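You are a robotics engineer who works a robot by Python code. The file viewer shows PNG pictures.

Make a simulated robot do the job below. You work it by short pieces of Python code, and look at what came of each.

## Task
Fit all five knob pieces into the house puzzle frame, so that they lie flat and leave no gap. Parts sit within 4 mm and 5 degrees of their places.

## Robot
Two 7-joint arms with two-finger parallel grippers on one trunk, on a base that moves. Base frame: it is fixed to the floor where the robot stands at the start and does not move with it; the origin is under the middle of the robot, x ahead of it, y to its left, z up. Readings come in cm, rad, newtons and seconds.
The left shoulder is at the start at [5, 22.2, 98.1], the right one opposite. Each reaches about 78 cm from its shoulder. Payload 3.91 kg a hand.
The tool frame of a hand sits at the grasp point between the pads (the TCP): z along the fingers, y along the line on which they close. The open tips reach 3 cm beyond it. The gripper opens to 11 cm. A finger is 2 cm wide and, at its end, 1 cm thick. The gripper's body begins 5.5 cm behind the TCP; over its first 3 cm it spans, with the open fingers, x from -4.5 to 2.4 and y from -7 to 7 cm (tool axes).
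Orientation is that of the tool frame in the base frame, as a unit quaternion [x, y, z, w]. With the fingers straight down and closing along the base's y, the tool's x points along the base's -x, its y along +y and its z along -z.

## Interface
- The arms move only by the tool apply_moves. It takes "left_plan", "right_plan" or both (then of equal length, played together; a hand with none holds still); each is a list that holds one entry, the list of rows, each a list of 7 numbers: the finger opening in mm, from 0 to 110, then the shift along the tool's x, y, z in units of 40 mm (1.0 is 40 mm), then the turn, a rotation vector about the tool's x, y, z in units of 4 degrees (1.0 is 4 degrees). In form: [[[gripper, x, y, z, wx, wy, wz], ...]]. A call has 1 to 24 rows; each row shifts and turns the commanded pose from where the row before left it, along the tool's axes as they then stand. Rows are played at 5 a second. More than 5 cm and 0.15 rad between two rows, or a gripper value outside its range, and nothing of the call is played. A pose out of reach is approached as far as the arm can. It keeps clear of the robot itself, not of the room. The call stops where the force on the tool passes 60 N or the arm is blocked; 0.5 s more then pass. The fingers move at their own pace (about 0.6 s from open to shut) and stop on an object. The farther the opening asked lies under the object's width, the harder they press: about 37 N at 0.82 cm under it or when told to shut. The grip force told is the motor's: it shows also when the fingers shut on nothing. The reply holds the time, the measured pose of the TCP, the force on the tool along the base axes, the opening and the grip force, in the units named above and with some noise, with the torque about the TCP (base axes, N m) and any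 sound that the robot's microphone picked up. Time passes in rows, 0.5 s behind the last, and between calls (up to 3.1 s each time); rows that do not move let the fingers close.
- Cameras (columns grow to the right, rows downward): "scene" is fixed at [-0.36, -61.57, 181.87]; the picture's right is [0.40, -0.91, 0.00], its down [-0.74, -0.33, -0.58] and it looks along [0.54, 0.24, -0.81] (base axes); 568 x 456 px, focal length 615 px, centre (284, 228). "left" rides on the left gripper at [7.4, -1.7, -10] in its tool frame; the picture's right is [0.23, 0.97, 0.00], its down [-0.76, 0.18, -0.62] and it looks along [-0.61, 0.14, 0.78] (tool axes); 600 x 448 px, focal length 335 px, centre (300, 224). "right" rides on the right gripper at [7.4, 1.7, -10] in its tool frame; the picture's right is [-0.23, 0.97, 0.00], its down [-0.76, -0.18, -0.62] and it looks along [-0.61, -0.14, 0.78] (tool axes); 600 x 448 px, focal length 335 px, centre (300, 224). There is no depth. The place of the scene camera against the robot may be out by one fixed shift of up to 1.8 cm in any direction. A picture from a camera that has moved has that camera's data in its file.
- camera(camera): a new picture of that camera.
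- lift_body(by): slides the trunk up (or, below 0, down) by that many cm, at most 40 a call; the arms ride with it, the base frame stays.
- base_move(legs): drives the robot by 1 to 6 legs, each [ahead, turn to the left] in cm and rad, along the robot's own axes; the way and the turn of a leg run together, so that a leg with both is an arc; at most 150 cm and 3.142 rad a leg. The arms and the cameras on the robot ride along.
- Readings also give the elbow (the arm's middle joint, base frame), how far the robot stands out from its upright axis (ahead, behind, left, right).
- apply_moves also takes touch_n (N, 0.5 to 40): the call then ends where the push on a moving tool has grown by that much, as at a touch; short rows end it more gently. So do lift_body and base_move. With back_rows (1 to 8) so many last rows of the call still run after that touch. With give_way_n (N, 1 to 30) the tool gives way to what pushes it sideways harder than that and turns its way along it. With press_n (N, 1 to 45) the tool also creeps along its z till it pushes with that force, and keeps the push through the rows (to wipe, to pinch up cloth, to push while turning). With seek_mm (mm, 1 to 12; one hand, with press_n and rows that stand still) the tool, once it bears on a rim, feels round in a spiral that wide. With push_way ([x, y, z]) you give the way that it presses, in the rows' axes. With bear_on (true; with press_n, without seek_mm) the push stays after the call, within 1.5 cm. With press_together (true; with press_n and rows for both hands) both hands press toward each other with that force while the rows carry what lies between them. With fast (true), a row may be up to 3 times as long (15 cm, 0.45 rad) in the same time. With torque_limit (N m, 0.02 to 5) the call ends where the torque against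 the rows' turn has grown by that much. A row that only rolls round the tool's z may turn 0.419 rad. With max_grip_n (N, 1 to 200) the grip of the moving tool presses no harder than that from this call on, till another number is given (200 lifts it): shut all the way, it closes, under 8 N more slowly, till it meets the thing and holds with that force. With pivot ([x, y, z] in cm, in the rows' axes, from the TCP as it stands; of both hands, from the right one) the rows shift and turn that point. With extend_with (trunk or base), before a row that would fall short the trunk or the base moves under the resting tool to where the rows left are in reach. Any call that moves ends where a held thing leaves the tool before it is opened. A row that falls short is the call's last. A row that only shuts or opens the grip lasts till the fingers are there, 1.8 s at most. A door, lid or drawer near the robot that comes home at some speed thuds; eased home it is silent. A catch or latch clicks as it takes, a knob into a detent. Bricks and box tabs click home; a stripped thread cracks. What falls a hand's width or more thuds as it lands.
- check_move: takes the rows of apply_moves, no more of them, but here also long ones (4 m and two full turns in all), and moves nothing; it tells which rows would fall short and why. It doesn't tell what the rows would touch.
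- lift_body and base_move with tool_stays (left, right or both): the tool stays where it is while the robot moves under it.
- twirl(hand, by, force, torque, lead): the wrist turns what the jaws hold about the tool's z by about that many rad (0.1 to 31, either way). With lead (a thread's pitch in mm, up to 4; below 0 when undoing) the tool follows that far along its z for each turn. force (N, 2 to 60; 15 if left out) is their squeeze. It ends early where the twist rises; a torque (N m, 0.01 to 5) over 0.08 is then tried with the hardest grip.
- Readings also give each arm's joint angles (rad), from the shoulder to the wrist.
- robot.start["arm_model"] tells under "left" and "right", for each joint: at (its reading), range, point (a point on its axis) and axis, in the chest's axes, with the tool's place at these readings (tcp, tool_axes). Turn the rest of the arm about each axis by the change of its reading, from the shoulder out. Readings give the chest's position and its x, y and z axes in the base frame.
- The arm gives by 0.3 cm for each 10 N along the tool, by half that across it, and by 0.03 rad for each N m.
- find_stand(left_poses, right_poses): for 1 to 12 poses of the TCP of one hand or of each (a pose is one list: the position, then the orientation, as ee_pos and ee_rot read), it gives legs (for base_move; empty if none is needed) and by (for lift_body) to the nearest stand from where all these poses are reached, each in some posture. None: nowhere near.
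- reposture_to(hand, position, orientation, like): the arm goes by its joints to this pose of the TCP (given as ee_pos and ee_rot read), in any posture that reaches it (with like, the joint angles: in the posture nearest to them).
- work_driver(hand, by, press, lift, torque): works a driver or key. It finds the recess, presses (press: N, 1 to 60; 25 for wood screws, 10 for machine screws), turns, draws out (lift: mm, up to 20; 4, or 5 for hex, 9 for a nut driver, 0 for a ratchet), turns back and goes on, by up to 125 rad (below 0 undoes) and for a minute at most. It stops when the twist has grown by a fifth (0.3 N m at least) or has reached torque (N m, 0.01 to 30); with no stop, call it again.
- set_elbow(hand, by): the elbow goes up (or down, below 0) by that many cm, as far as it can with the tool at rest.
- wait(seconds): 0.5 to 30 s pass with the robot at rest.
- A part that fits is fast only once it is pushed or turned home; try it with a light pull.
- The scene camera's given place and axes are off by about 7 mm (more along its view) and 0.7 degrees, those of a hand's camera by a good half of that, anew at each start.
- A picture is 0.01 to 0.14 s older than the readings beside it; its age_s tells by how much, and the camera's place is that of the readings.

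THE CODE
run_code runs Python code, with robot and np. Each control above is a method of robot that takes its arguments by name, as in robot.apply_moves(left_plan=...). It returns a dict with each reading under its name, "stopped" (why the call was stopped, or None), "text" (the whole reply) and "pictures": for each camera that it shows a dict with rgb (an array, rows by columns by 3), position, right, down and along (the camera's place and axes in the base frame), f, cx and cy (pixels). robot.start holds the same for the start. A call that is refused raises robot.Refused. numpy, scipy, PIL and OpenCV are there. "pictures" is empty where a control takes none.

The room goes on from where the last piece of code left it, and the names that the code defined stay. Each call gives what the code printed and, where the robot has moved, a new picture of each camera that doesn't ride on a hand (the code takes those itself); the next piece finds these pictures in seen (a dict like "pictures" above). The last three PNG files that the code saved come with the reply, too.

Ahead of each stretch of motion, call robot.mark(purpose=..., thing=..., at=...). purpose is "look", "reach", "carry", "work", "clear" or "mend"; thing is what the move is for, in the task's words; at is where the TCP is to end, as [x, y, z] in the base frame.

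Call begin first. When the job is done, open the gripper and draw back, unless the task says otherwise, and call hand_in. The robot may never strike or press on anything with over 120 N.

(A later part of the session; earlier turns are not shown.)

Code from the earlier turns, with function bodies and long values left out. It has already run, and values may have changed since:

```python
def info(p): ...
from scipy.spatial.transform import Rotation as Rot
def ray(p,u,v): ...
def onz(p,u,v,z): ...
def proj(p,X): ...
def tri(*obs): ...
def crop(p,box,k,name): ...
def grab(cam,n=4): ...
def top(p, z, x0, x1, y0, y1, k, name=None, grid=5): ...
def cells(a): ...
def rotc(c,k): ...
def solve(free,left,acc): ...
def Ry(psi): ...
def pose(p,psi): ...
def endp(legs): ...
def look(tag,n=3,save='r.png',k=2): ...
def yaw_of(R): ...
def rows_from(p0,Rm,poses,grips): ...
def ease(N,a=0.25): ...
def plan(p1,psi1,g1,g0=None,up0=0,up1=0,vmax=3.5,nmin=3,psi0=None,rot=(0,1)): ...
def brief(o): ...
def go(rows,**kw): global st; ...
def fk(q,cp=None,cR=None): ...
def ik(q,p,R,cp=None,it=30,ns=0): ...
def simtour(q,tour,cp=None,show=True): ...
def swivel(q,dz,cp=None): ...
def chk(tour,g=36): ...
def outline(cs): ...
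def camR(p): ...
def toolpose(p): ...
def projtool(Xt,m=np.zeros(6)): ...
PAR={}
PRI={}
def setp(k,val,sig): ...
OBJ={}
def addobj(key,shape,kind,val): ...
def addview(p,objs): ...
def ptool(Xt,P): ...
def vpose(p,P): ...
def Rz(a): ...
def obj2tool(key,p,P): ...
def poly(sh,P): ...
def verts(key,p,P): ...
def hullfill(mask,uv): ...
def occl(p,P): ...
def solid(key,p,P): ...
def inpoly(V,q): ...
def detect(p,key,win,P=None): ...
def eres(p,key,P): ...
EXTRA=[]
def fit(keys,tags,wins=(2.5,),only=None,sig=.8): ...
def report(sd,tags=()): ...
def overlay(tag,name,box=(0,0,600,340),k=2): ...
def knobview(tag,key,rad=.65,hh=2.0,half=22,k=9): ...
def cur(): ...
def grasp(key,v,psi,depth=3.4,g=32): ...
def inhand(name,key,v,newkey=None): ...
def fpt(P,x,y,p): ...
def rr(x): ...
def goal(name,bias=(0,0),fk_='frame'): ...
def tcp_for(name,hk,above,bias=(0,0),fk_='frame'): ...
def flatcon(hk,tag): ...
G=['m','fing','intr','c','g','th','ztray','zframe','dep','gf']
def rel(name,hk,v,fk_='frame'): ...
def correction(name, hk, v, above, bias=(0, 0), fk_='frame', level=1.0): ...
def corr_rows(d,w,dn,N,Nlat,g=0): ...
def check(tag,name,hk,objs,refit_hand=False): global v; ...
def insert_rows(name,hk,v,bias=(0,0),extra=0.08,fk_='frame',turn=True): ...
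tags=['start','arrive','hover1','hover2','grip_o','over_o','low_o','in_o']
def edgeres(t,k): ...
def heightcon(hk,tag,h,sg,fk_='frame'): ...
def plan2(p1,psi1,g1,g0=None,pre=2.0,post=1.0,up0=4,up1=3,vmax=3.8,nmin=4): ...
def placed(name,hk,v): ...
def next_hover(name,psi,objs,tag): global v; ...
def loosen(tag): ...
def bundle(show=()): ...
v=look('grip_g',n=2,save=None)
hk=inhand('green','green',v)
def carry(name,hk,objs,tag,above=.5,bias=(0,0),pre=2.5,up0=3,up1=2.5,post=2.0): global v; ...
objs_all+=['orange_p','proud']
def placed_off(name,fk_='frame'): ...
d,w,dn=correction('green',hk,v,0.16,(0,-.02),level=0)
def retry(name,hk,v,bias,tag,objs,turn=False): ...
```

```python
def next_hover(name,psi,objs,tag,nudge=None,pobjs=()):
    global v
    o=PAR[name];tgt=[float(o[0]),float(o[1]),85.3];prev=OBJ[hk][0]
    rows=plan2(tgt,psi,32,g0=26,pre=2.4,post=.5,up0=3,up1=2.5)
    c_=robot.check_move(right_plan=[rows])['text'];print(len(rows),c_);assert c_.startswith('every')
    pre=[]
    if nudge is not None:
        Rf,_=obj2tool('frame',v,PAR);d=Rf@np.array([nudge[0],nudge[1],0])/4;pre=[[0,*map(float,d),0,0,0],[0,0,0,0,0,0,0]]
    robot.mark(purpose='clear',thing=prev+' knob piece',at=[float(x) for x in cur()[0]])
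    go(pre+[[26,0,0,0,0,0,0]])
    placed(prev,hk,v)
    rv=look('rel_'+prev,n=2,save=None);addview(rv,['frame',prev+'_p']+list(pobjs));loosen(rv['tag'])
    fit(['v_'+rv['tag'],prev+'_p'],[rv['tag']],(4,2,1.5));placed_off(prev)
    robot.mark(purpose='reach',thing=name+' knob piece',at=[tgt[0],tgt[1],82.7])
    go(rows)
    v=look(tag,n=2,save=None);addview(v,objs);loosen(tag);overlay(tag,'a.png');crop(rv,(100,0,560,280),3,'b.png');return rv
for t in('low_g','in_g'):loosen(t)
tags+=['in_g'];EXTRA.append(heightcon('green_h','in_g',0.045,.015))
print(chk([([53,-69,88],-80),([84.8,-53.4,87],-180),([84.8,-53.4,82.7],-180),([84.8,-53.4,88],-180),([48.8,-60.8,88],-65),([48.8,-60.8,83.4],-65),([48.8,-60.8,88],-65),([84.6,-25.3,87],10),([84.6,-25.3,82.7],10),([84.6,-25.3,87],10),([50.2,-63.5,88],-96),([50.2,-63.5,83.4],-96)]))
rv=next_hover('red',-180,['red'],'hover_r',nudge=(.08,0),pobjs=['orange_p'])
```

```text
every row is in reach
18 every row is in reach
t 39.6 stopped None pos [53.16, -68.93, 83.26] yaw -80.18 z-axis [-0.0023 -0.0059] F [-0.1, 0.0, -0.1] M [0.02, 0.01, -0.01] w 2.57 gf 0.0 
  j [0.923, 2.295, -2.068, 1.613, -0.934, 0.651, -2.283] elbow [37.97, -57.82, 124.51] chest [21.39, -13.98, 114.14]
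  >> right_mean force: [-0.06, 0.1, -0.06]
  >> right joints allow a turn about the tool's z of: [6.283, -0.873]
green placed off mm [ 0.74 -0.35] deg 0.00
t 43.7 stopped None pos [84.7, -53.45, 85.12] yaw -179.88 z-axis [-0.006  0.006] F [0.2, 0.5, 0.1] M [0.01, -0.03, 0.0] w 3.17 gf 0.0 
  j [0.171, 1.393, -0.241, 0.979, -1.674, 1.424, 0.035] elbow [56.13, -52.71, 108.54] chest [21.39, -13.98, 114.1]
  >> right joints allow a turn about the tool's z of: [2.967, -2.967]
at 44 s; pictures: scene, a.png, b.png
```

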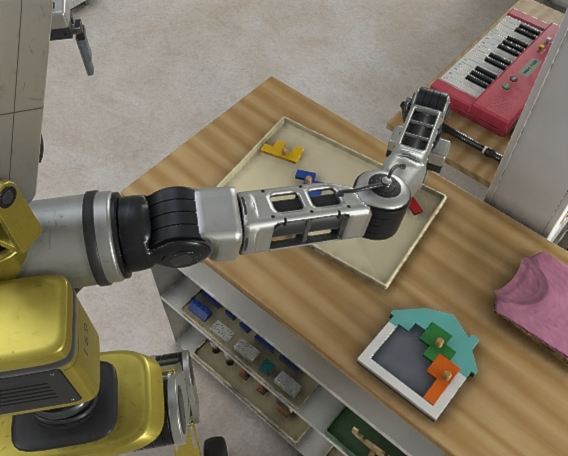

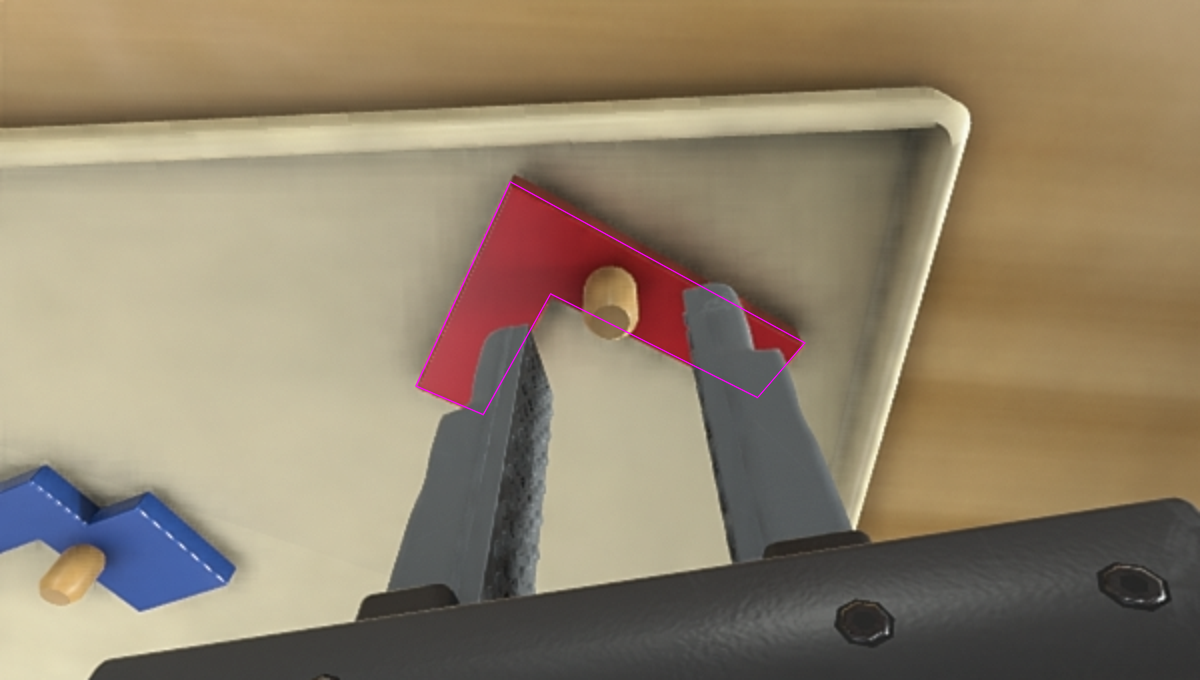

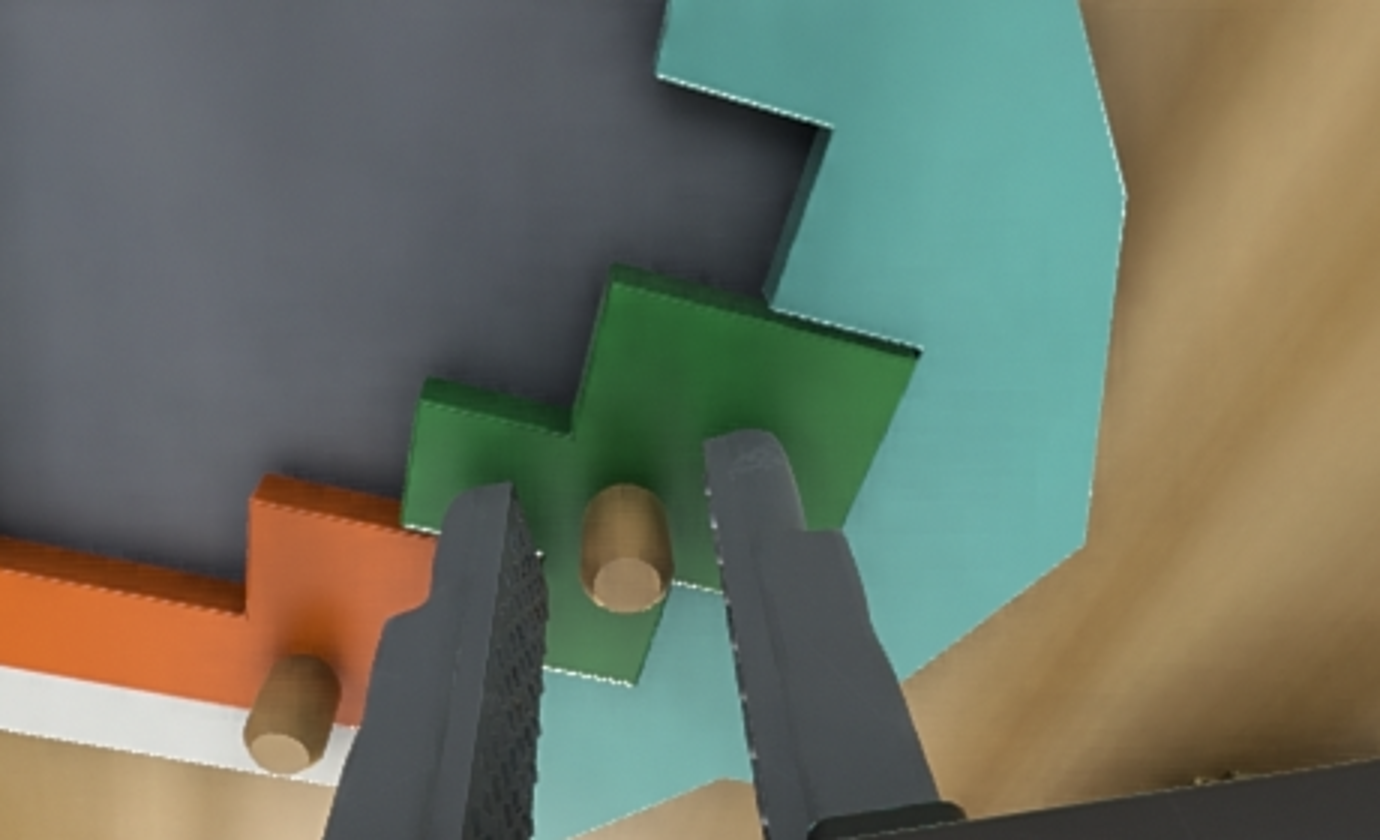

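```python
v['objs']=['red','blue'];fit(['v_hover_r'],['hover_r'],(4,2));tags+=['hover_r','rel_green'];objs_all.append('green_p')
bundle(G+['red','blue','yellow','frame']);placed_off('green');placed_off('orange')
def grasp(key,v,depth=3.4,g=32,lev=.5):
    Ro,k=obj2tool(key,v,PAR);assert np.hypot(*k[:2])<.45,k
    dn=-Ro[:,2];w=np.cross([0,0,1],dn)*lev;d=k-Rot.from_rotvec(w).as_matrix()@[0,0,depth]
    rows=corr_rows(d,w,dn,4,2)
    for r_,gg in zip(rows,np.linspace(g,26,5)[1:]):r_[0]=float(gg)
    go(rows+[[26,0,0,0,0,0,0],[0,0,0,0,0,0,0]],max_grip_n=28)
def after_grip(name,others):
    global v,hk
    tag='grip_'+name;v=look(tag,n=2,save=None);addview(v,[name]+others);loosen(tag)
    if others:fit(['v_'+tag],[tag],(4,2),only=others)
    hk=inhand(name,name,v);PRI[hk][1][4:]=.004
    EXTRA.append(flatcon(hk,tag));tags.append(tag);objs_all.append(hk);bundle([hk,'ztray'])
    print(np.round(v['tp'][0],3),yaw_of(v['tp'][1]),v['tp'][1][:,2]);overlay(tag,'a.png')
grasp('red',v);after_grip('red',['blue'])
```

```text
m [0.0329, -0.2567, 0.0788, 0.003, -0.0066, 0.0022] +- [0.036, 0.019, 0.066, 0.001, 0.001, 0.001]
fing [0.9617, 2.9991, 0.1059] +- [0.01, 0.049, 0.015]
intr [0.0022, -0.0012] +- [0.002, 0.001]
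c [2.2036] +- [0.003]
g [0.0709] +- [0.002]
th [0.8189] +- [0.005]
ztray [79.3503] +- [0.067]
zframe [80.0657] +- [0.067]
dep [0.7578] +- [0.004]
gf [0.0079] +- [0.005]
red [84.8149, -53.4077, -42.3073] +- [0.03, 0.032, 0.115]
blue [79.0381, -33.3844, 9.1789] +- [0.033, 0.035, 0.169]
yellow [84.6632, -25.308, -1.1403] +- [0.05, 0.071, 0.46]
frame [50.3009, -66.9591, -17.3893] +- [0.022, 0.029, 0.067]
green placed off mm [ 0.57 -0.39] deg -0.07
orange placed off mm [ 0.34 -0.01] deg 0.23
t 45.4 stopped None pos [84.94, -53.26, 82.58] yaw -180.00 z-axis [0.006 0.   ] F [0.1, 0.0, 0.4] M [-0.03, 0.03, 0.01] w 1.16 gf 26.2 
  j [0.19, 1.34, -0.267, 0.948, -1.716, 1.377, 0.026] elbow [56.08, -52.32, 107.5] chest [21.38, -13.98, 114.1]
  >> right_mean force: [-0.29, 0.08, 0.41]
  >> right joints allow a turn about the tool's z of: [2.967, -2.967]
red_h [-0.1732, 0.0147, 137.5605, 3.3898, -0.0095, -0.0077] +- [0.102, 0.067, 0.431, 0.091, 0.014, 0.014]
grip_red {'red_h': (94, 0.06), 'blue': (64, 0.18)}
red_h [-0.1346, -0.007, 137.6305, 3.3503, -0.0016, -0.0037] +- [0.035, 0.02, 0.128, 0.067, 0.003, 0.003]
ztray [79.3571] +- [0.065]
[ 84.76  -53.435  82.706] -179.7861359241706 [ 4.63863705e-03  2.23491174e-04 -9.99989216e-01]
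at 45 s; pictures: scene, a.png
```

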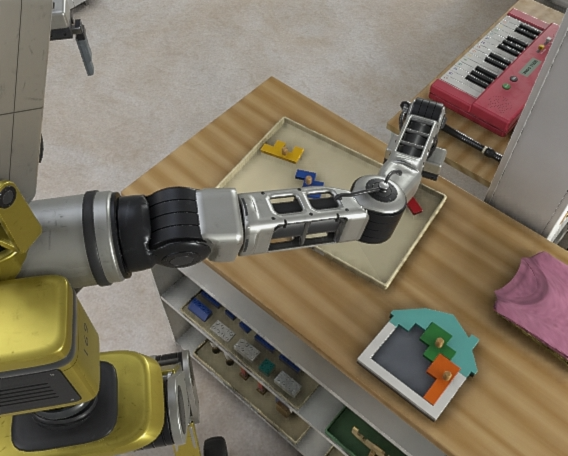

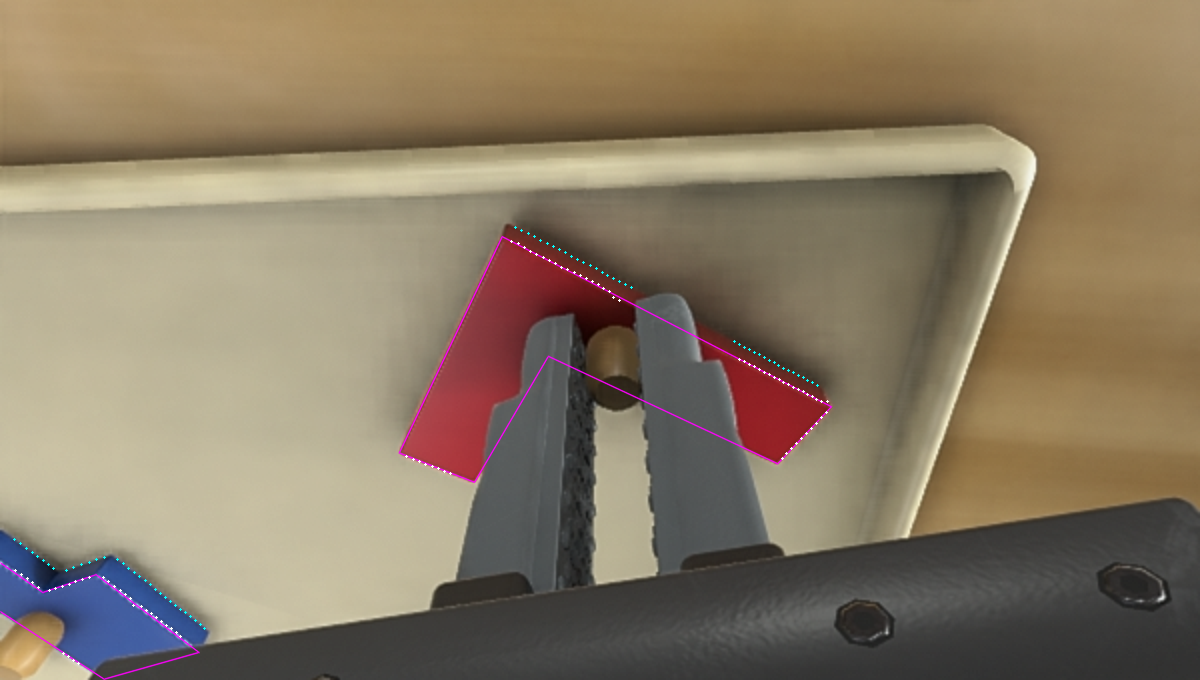

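```python
def carry(name,hk,objs,tag,above=.6,bias=(0,0),pre=2.5,up0=3,up1=2.5,post=1.2):
    global v
    slow=[.4,.3,.2]
    tgt,psi=tcp_for(name,hk,above+sum(slow),bias);print(np.round(tgt,2),psi)
    rows=plan2(tgt,psi,0,pre=pre,post=post,up0=up0,up1=up1)+[[0,0,0,z/4,0,0,0] for z in slow]
    c_=robot.check_move(right_plan=[rows])['text'];print(len(rows),c_);assert c_.startswith('every')
    robot.mark(purpose='carry',thing=name+' knob piece',at=[float(tgt[0]),float(tgt[1]),float(tgt[2]-above-sum(slow)-.78)])
    go(rows)
    v=look(tag,n=2,save=None);addview(v,[hk]+objs);loosen(tag)
    fit(['v_'+tag],[tag],(5,3,1.5));report({},[tag]);overlay(tag,'a.png',(90,0,560,300),3);return rel(name,hk,v)
carry('red',hk,['frame','orange_p','green_p'],'over_r')
```

```text
[ 48.74 -60.58  85.74] -65.03397199932266
24 every row is in reach
t 50.7 stopped None pos [49.01, -60.38, 84.99] yaw -64.93 z-axis [-0.0072 -0.0002] F [-1.1, -0.1, -0.2] M [-0.03, -0.02, -0.04] w 1.16 gf 26.5 
  j [0.717, 2.428, -2.019, 2.039, -1.129, 0.44, -2.265] elbow [37.08, -55.07, 129.76] chest [21.4, -13.99, 114.16]
  >> right joints allow a turn about the tool's z of: [6.283, -0.873]
over_r {'red_h': (96, 0.24), 'frame': (54, 0.05), 'orange_p': (29, 0.36), 'green_p': (8, 0.14)}
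red off (up,left) mm [1.97 2.84] bottom above rim cm 0.71 angle 0.05 tilt [0.0058 0.0066]
at 51 s; pictures: scene, a.png
```

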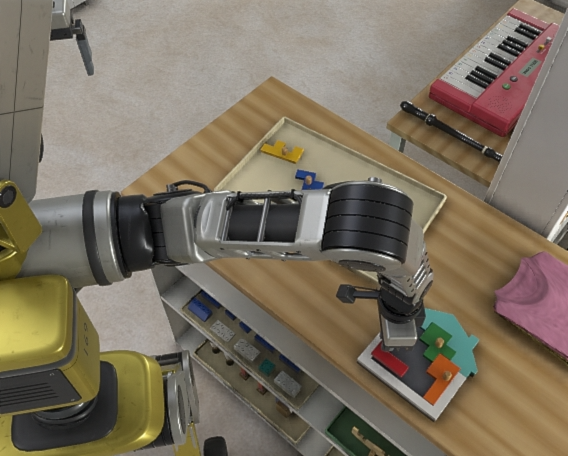

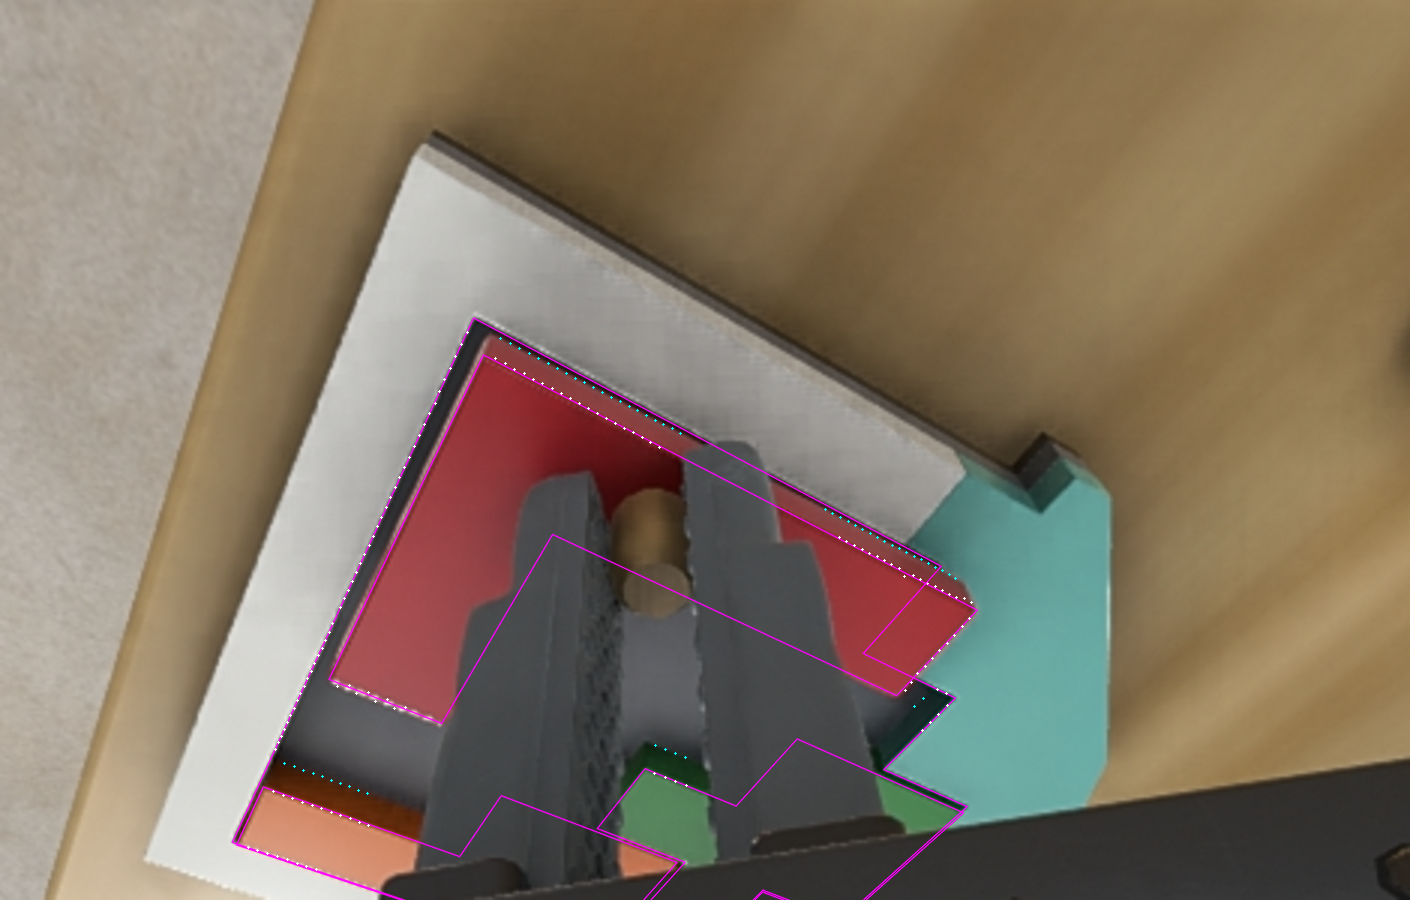

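```python
def slow_rows(d,w,dn,lat,ver,g=0):
    dv=dn*(d@dn);dl=d-dv
    return rows_from(np.zeros(3),np.eye(3),[(dv*a+dl*b,Rot.from_rotvec(w*b).as_matrix()) for a,b in zip(ver,lat)],[g]*len(lat))
d,w,dn=correction('red',hk,v,0.15,(0.02,-.08),level=0);print(d,np.degrees(w))
go(slow_rows(d,w*0,dn,[.5,.9,1,1],[.25,.55,.82,1]))
check('low_r','red',hk,['frame','orange_p','green_p'])
crop(v,(180,85,430,265),5,'b.png')
```

```text
[-0.15113879 -0.37163141  0.56682721] [-0.        -0.         0.0440511]
t 51.6 stopped None pos [48.64, -60.59, 84.44] yaw -64.93 z-axis [-0.0072 -0.0002] F [-0.2, 0.6, 0.6] M [0.01, -0.01, 0.01] w 1.16 gf 25.9 
  j [0.733, 2.419, -2.042, 2.023, -1.129, 0.433, -2.278] elbow [37.03, -55.52, 129.12] chest [21.4, -13.99, 114.16]
  >> right joints allow a turn about the tool's z of: [6.283, -0.873]
v_low_r [-0.0235, 0.028, 0.011, 0.0, 0.0001, 0.0002] +- 
low_r {'red_h': (96, 0.26), 'frame': (76, 0.07), 'orange_p': (25, 0.24), 'green_p': (8, 0.1)}
[ 48.758 -60.776  84.455] -64.99 [-0.007   0.0019 -1.    ]
red off (up,left) mm [ 0.21 -1.59] bottom above rim cm 0.23 angle 0.06 tilt [0.006 0.004]
at 52 s; pictures: scene, a.png, b.png
```

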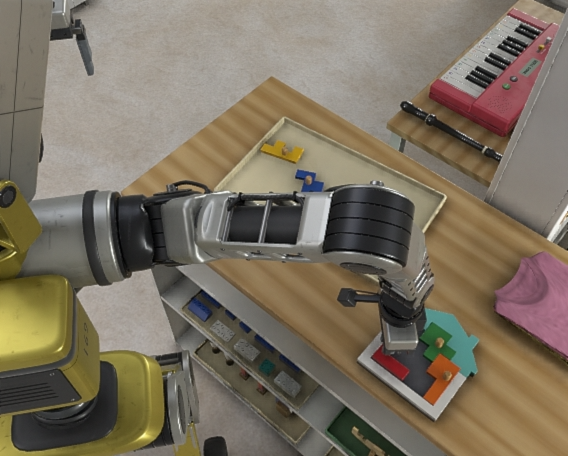

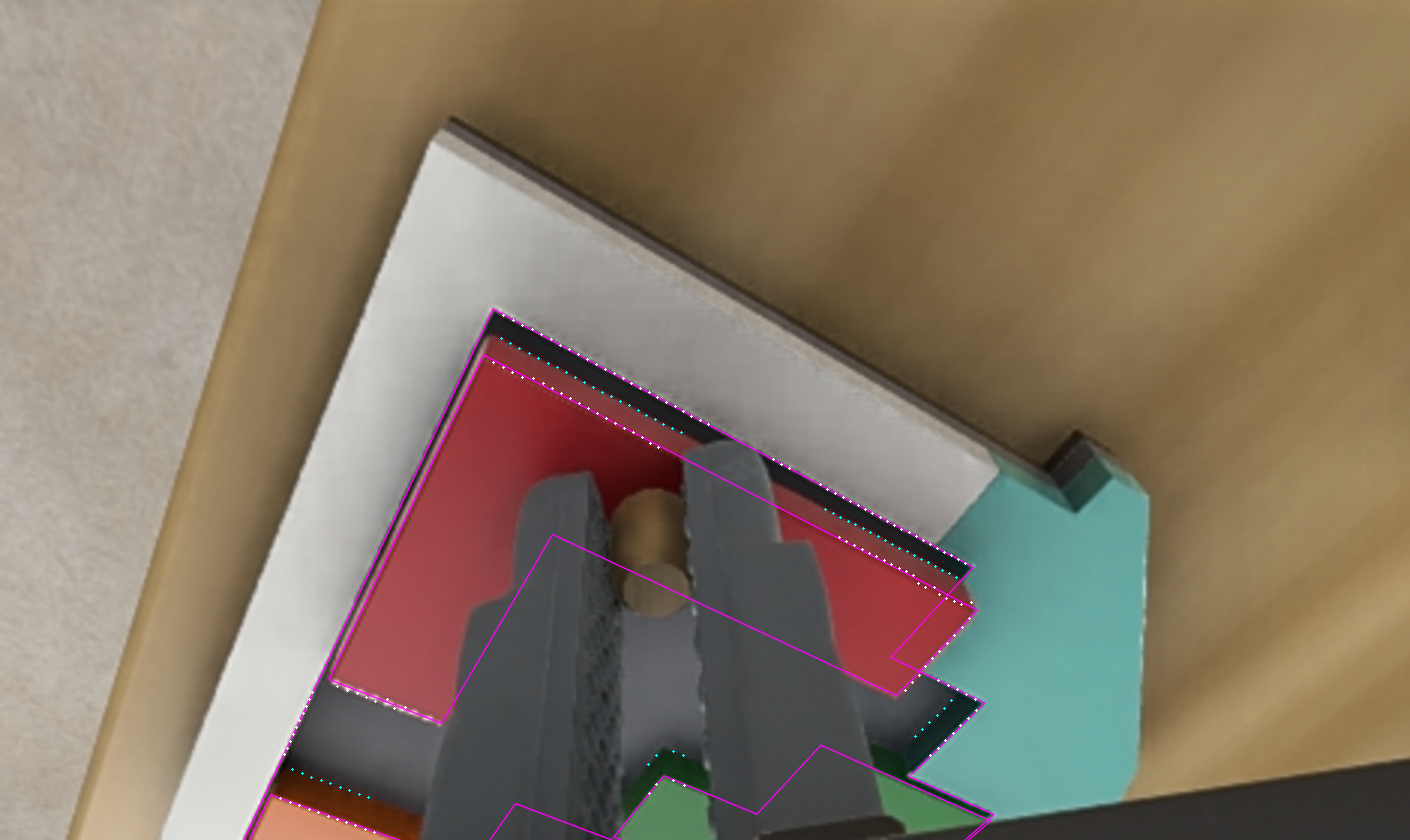

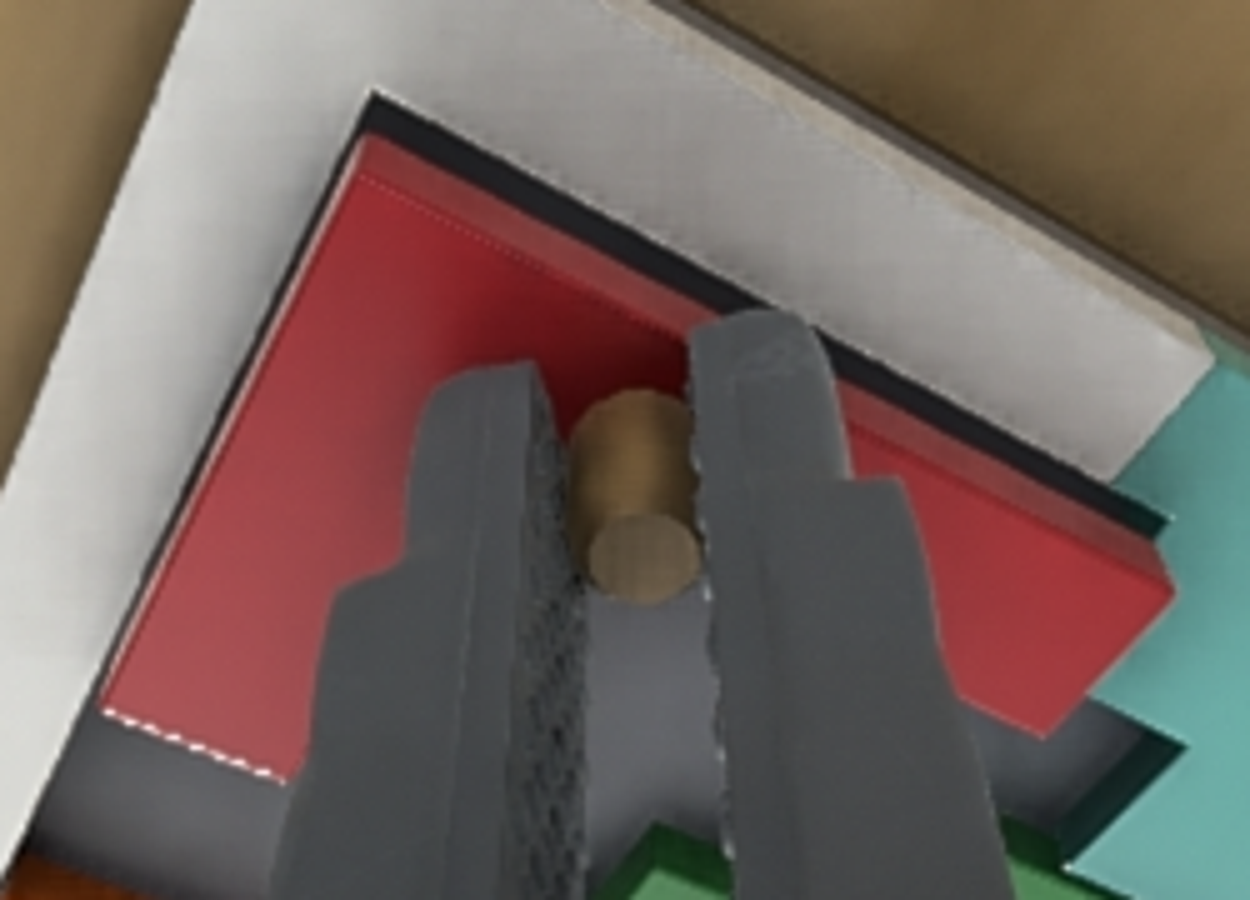

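```python
go(insert_rows('red',hk,v,bias=(0.015,-.15),turn=False,extra=.1),touch_n=3)
check('in_r','red',hk,['frame','orange_p','green_p'])
crop(v,(180,85,430,265),5,'b.png')
```

```text
t 53.1 stopped stopped in row 5 (right hand): the force on the tool changed by as much as was asked; the commanded pose now lies on the row's line, as far along as the tool got pos [48.61, -60.57, 84.11] yaw -65.09 z-axis [-0.0083 -0.0018] F [-0.2, -0.6, -0.5] M [0.02, 0.03, 0.02] w 1.16 gf 25.9 
  j [0.735, 2.41, -2.053, 2.021, -1.134, 0.422, -2.274] elbow [37.24, -55.61, 128.99] chest [21.39, -13.98, 114.16]
  >> right joints allow a turn about the tool's z of: [6.283, -0.873]
  >> stopped in row 5 (right hand): the force on the tool changed by as much as was asked; the commanded pose now lies on the row's line, as far along as the tool got
v_in_r [0.057, 0.0219, -0.0026, 0.0001, -0.0001, 0.0001] +- 
in_r {'red_h': (96, 0.26), 'frame': (39, 0.08), 'orange_p': (23, 0.3), 'green_p': (9, 0.1)}
[ 48.578 -60.768  84.181] -65.04 [-8.4e-03  8.0e-04 -1.0e+00]
red off (up,left) mm [-0.78 -1.92] bottom above rim cm -0.06 angle 0.01 tilt [0.0069 0.0054]
at 53 s; pictures: scene, a.png, b.png
```

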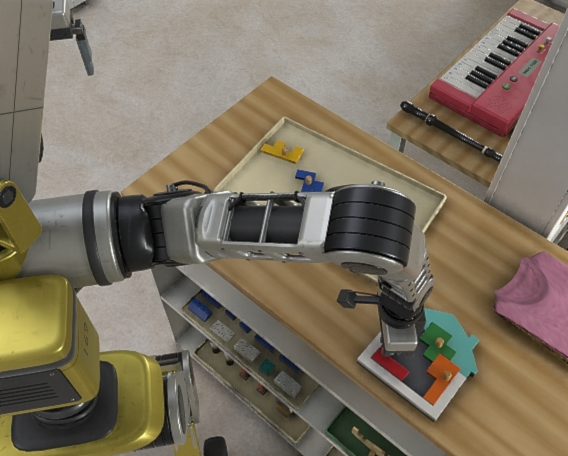

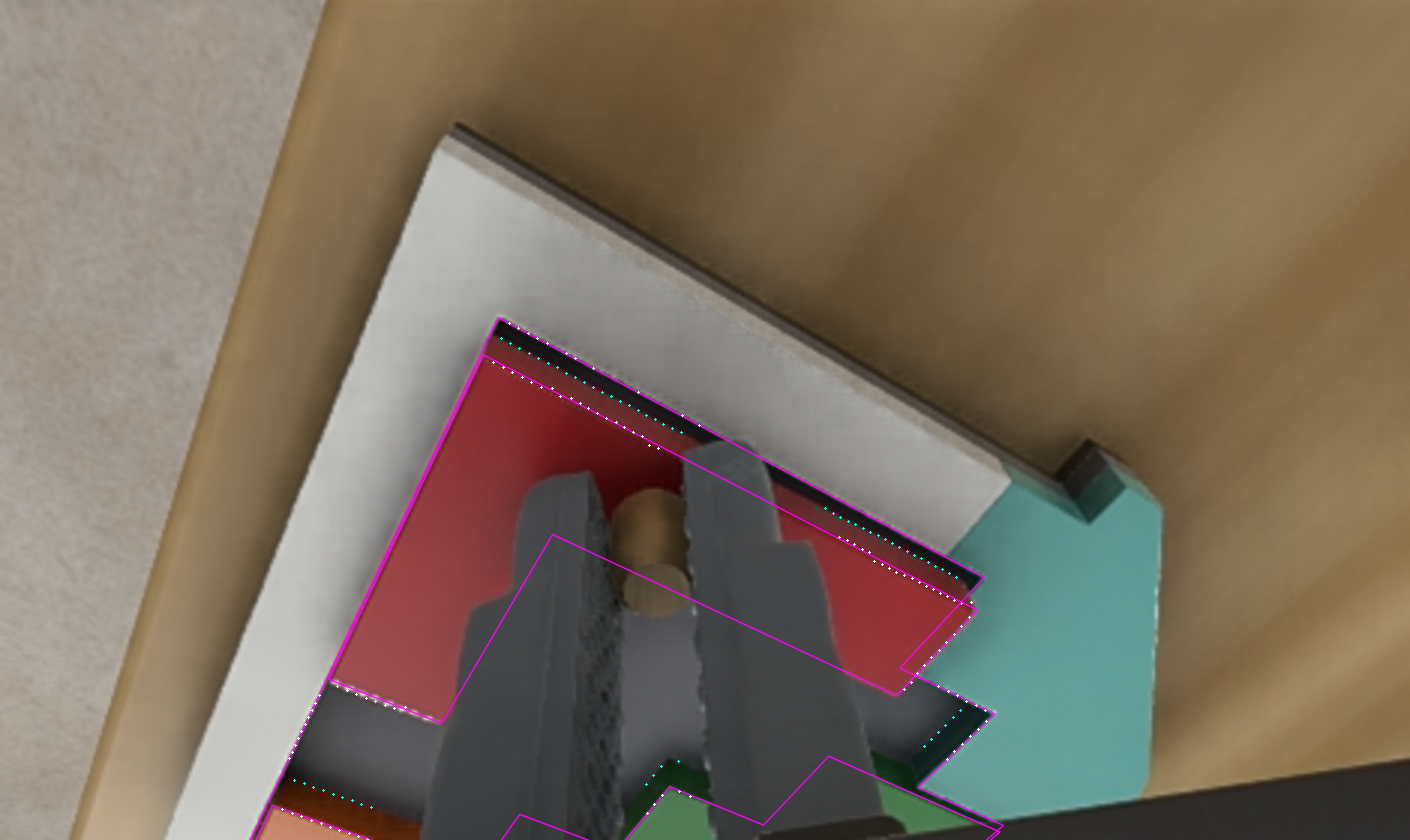

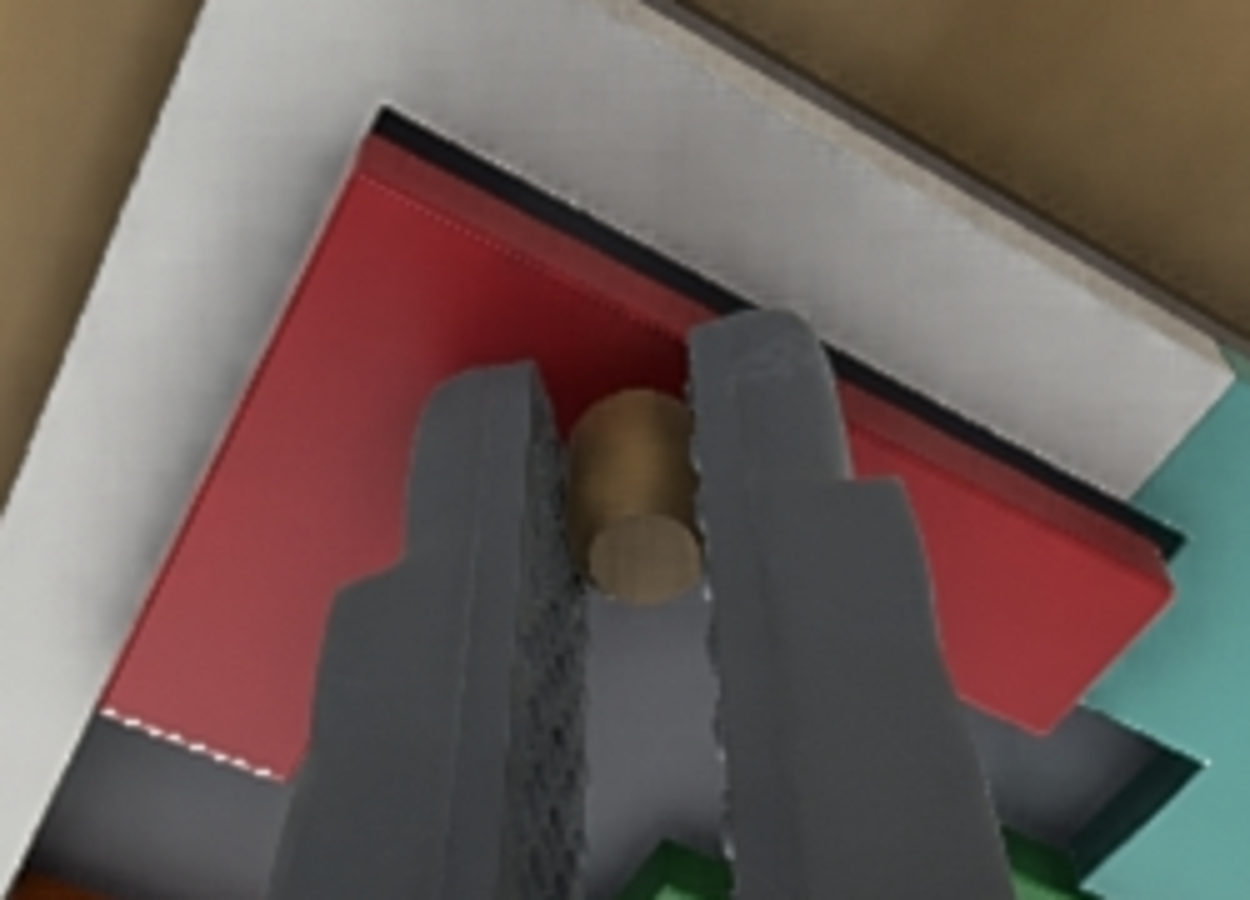

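```python
retry('red',hk,v,(-.005,-.12),'in_r2',['frame','orange_p','green_p'])
crop(v,(180,85,430,265),5,'b.png')
```

```text
[ 0.00415533  0.10250699 -0.00071172] 0.7969264826733049
t 54.8 stopped None pos [48.67, -60.59, 83.52] yaw -64.93 z-axis [-0.0044  0.0005] F [-0.5, 0.4, 2.3] M [0.01, -0.09, 0.02] w 1.16 gf 26.3 
  j [0.737, 2.384, -2.066, 2.011, -1.141, 0.398, -2.26] elbow [37.83, -55.86, 128.61] chest [21.38, -13.97, 114.16]
  >> right joints allow a turn about the tool's z of: [6.283, -0.873]
v_in_r2 [0.0281, 0.0016, -0.0895, 0.0001, 0.0001, 0.0001] +- 
in_r2 {'red_h': (71, 0.43), 'frame': (33, 0.04), 'orange_p': (22, 0.29), 'green_p': (9, 0.17)}
[ 48.716 -60.692  83.557] -65.06 [-4.3e-03 -6.0e-04 -1.0e+00]
red off (up,left) mm [ 0.23 -1.07] bottom above rim cm -0.77 angle -0.02 tilt [0.0027 0.0056]
at 55 s; pictures: scene, a.png, b.png
```

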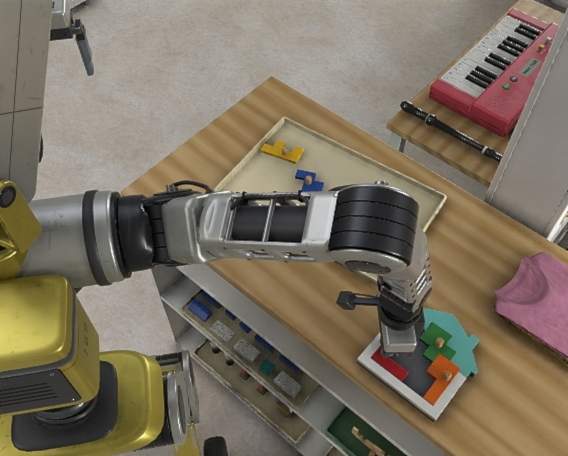

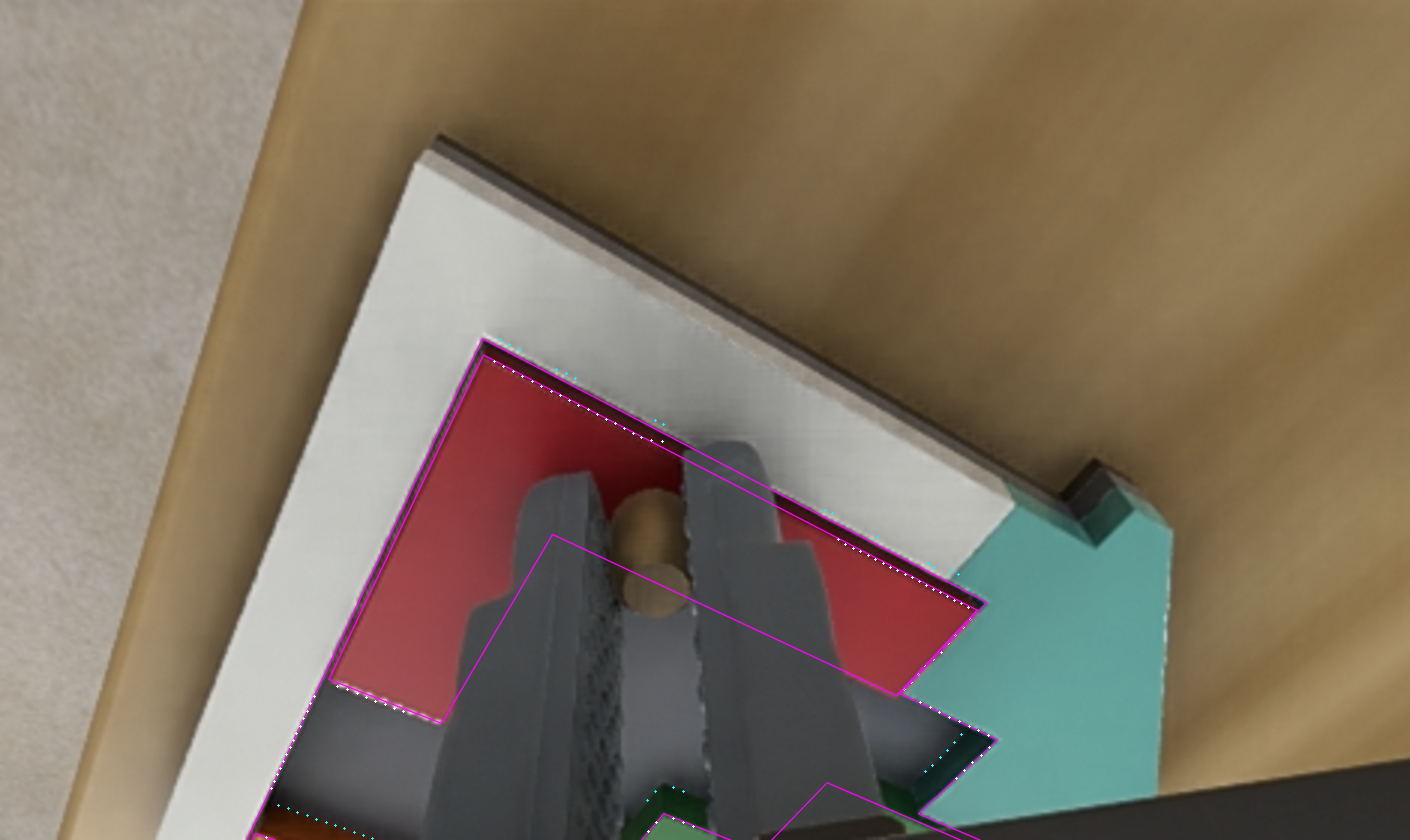

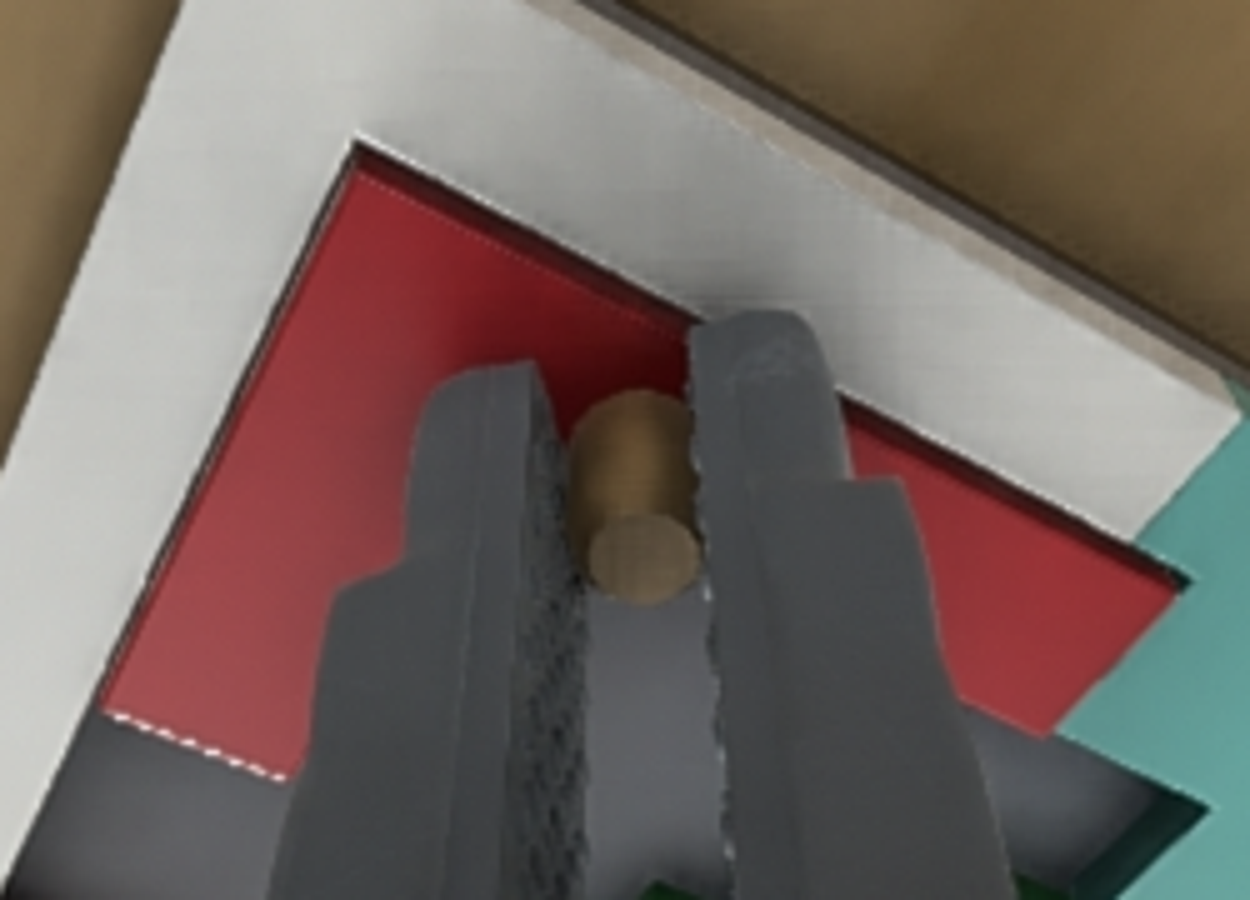

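```python
def nudge(up,left,lift=0.0):
    Rf,_=obj2tool('frame',v,PAR);d=Rf@np.array([up,left,0])/4;z=Rf@np.array([0,0,lift])/4
    go([[0,*map(float,d*.5+z),0,0,0],[0,*map(float,d*.5),0,0,0]])
nudge(-.03,.14,.05)
check('in_r3','red',hk,['frame','orange_p','green_p'])
crop(v,(180,85,430,265),5,'b.png')
```

```text
t 55.3 stopped None pos [48.67, -60.48, 83.37] yaw -65.09 z-axis [-0.0061  0.0015] F [0.1, -0.9, 0.4] M [-0.06, 0.0, -0.02] w 1.16 gf 26.3 
  j [0.73, 2.382, -2.063, 2.016, -1.145, 0.396, -2.251] elbow [37.95, -55.58, 128.95] chest [21.4, -13.98, 114.16]
  >> right joints allow a turn about the tool's z of: [6.283, -0.873]
v_in_r3 [0.0639, -0.0734, -0.0206, -0.0, -0.0001, -0.0] +- 
in_r3 {'red_h': (55, 0.84), 'frame': (32, 0.07), 'orange_p': (22, 0.26), 'green_p': (11, 0.18)}
[ 48.736 -60.503  83.493] -65.09 [-6.9e-03 -5.0e-04 -1.0e+00]
red off (up,left) mm [0.35 0.16] bottom above rim cm -0.77 angle -0.05 tilt [0.0051 0.0064]
at 55 s; pictures: scene, a.png, b.png
```

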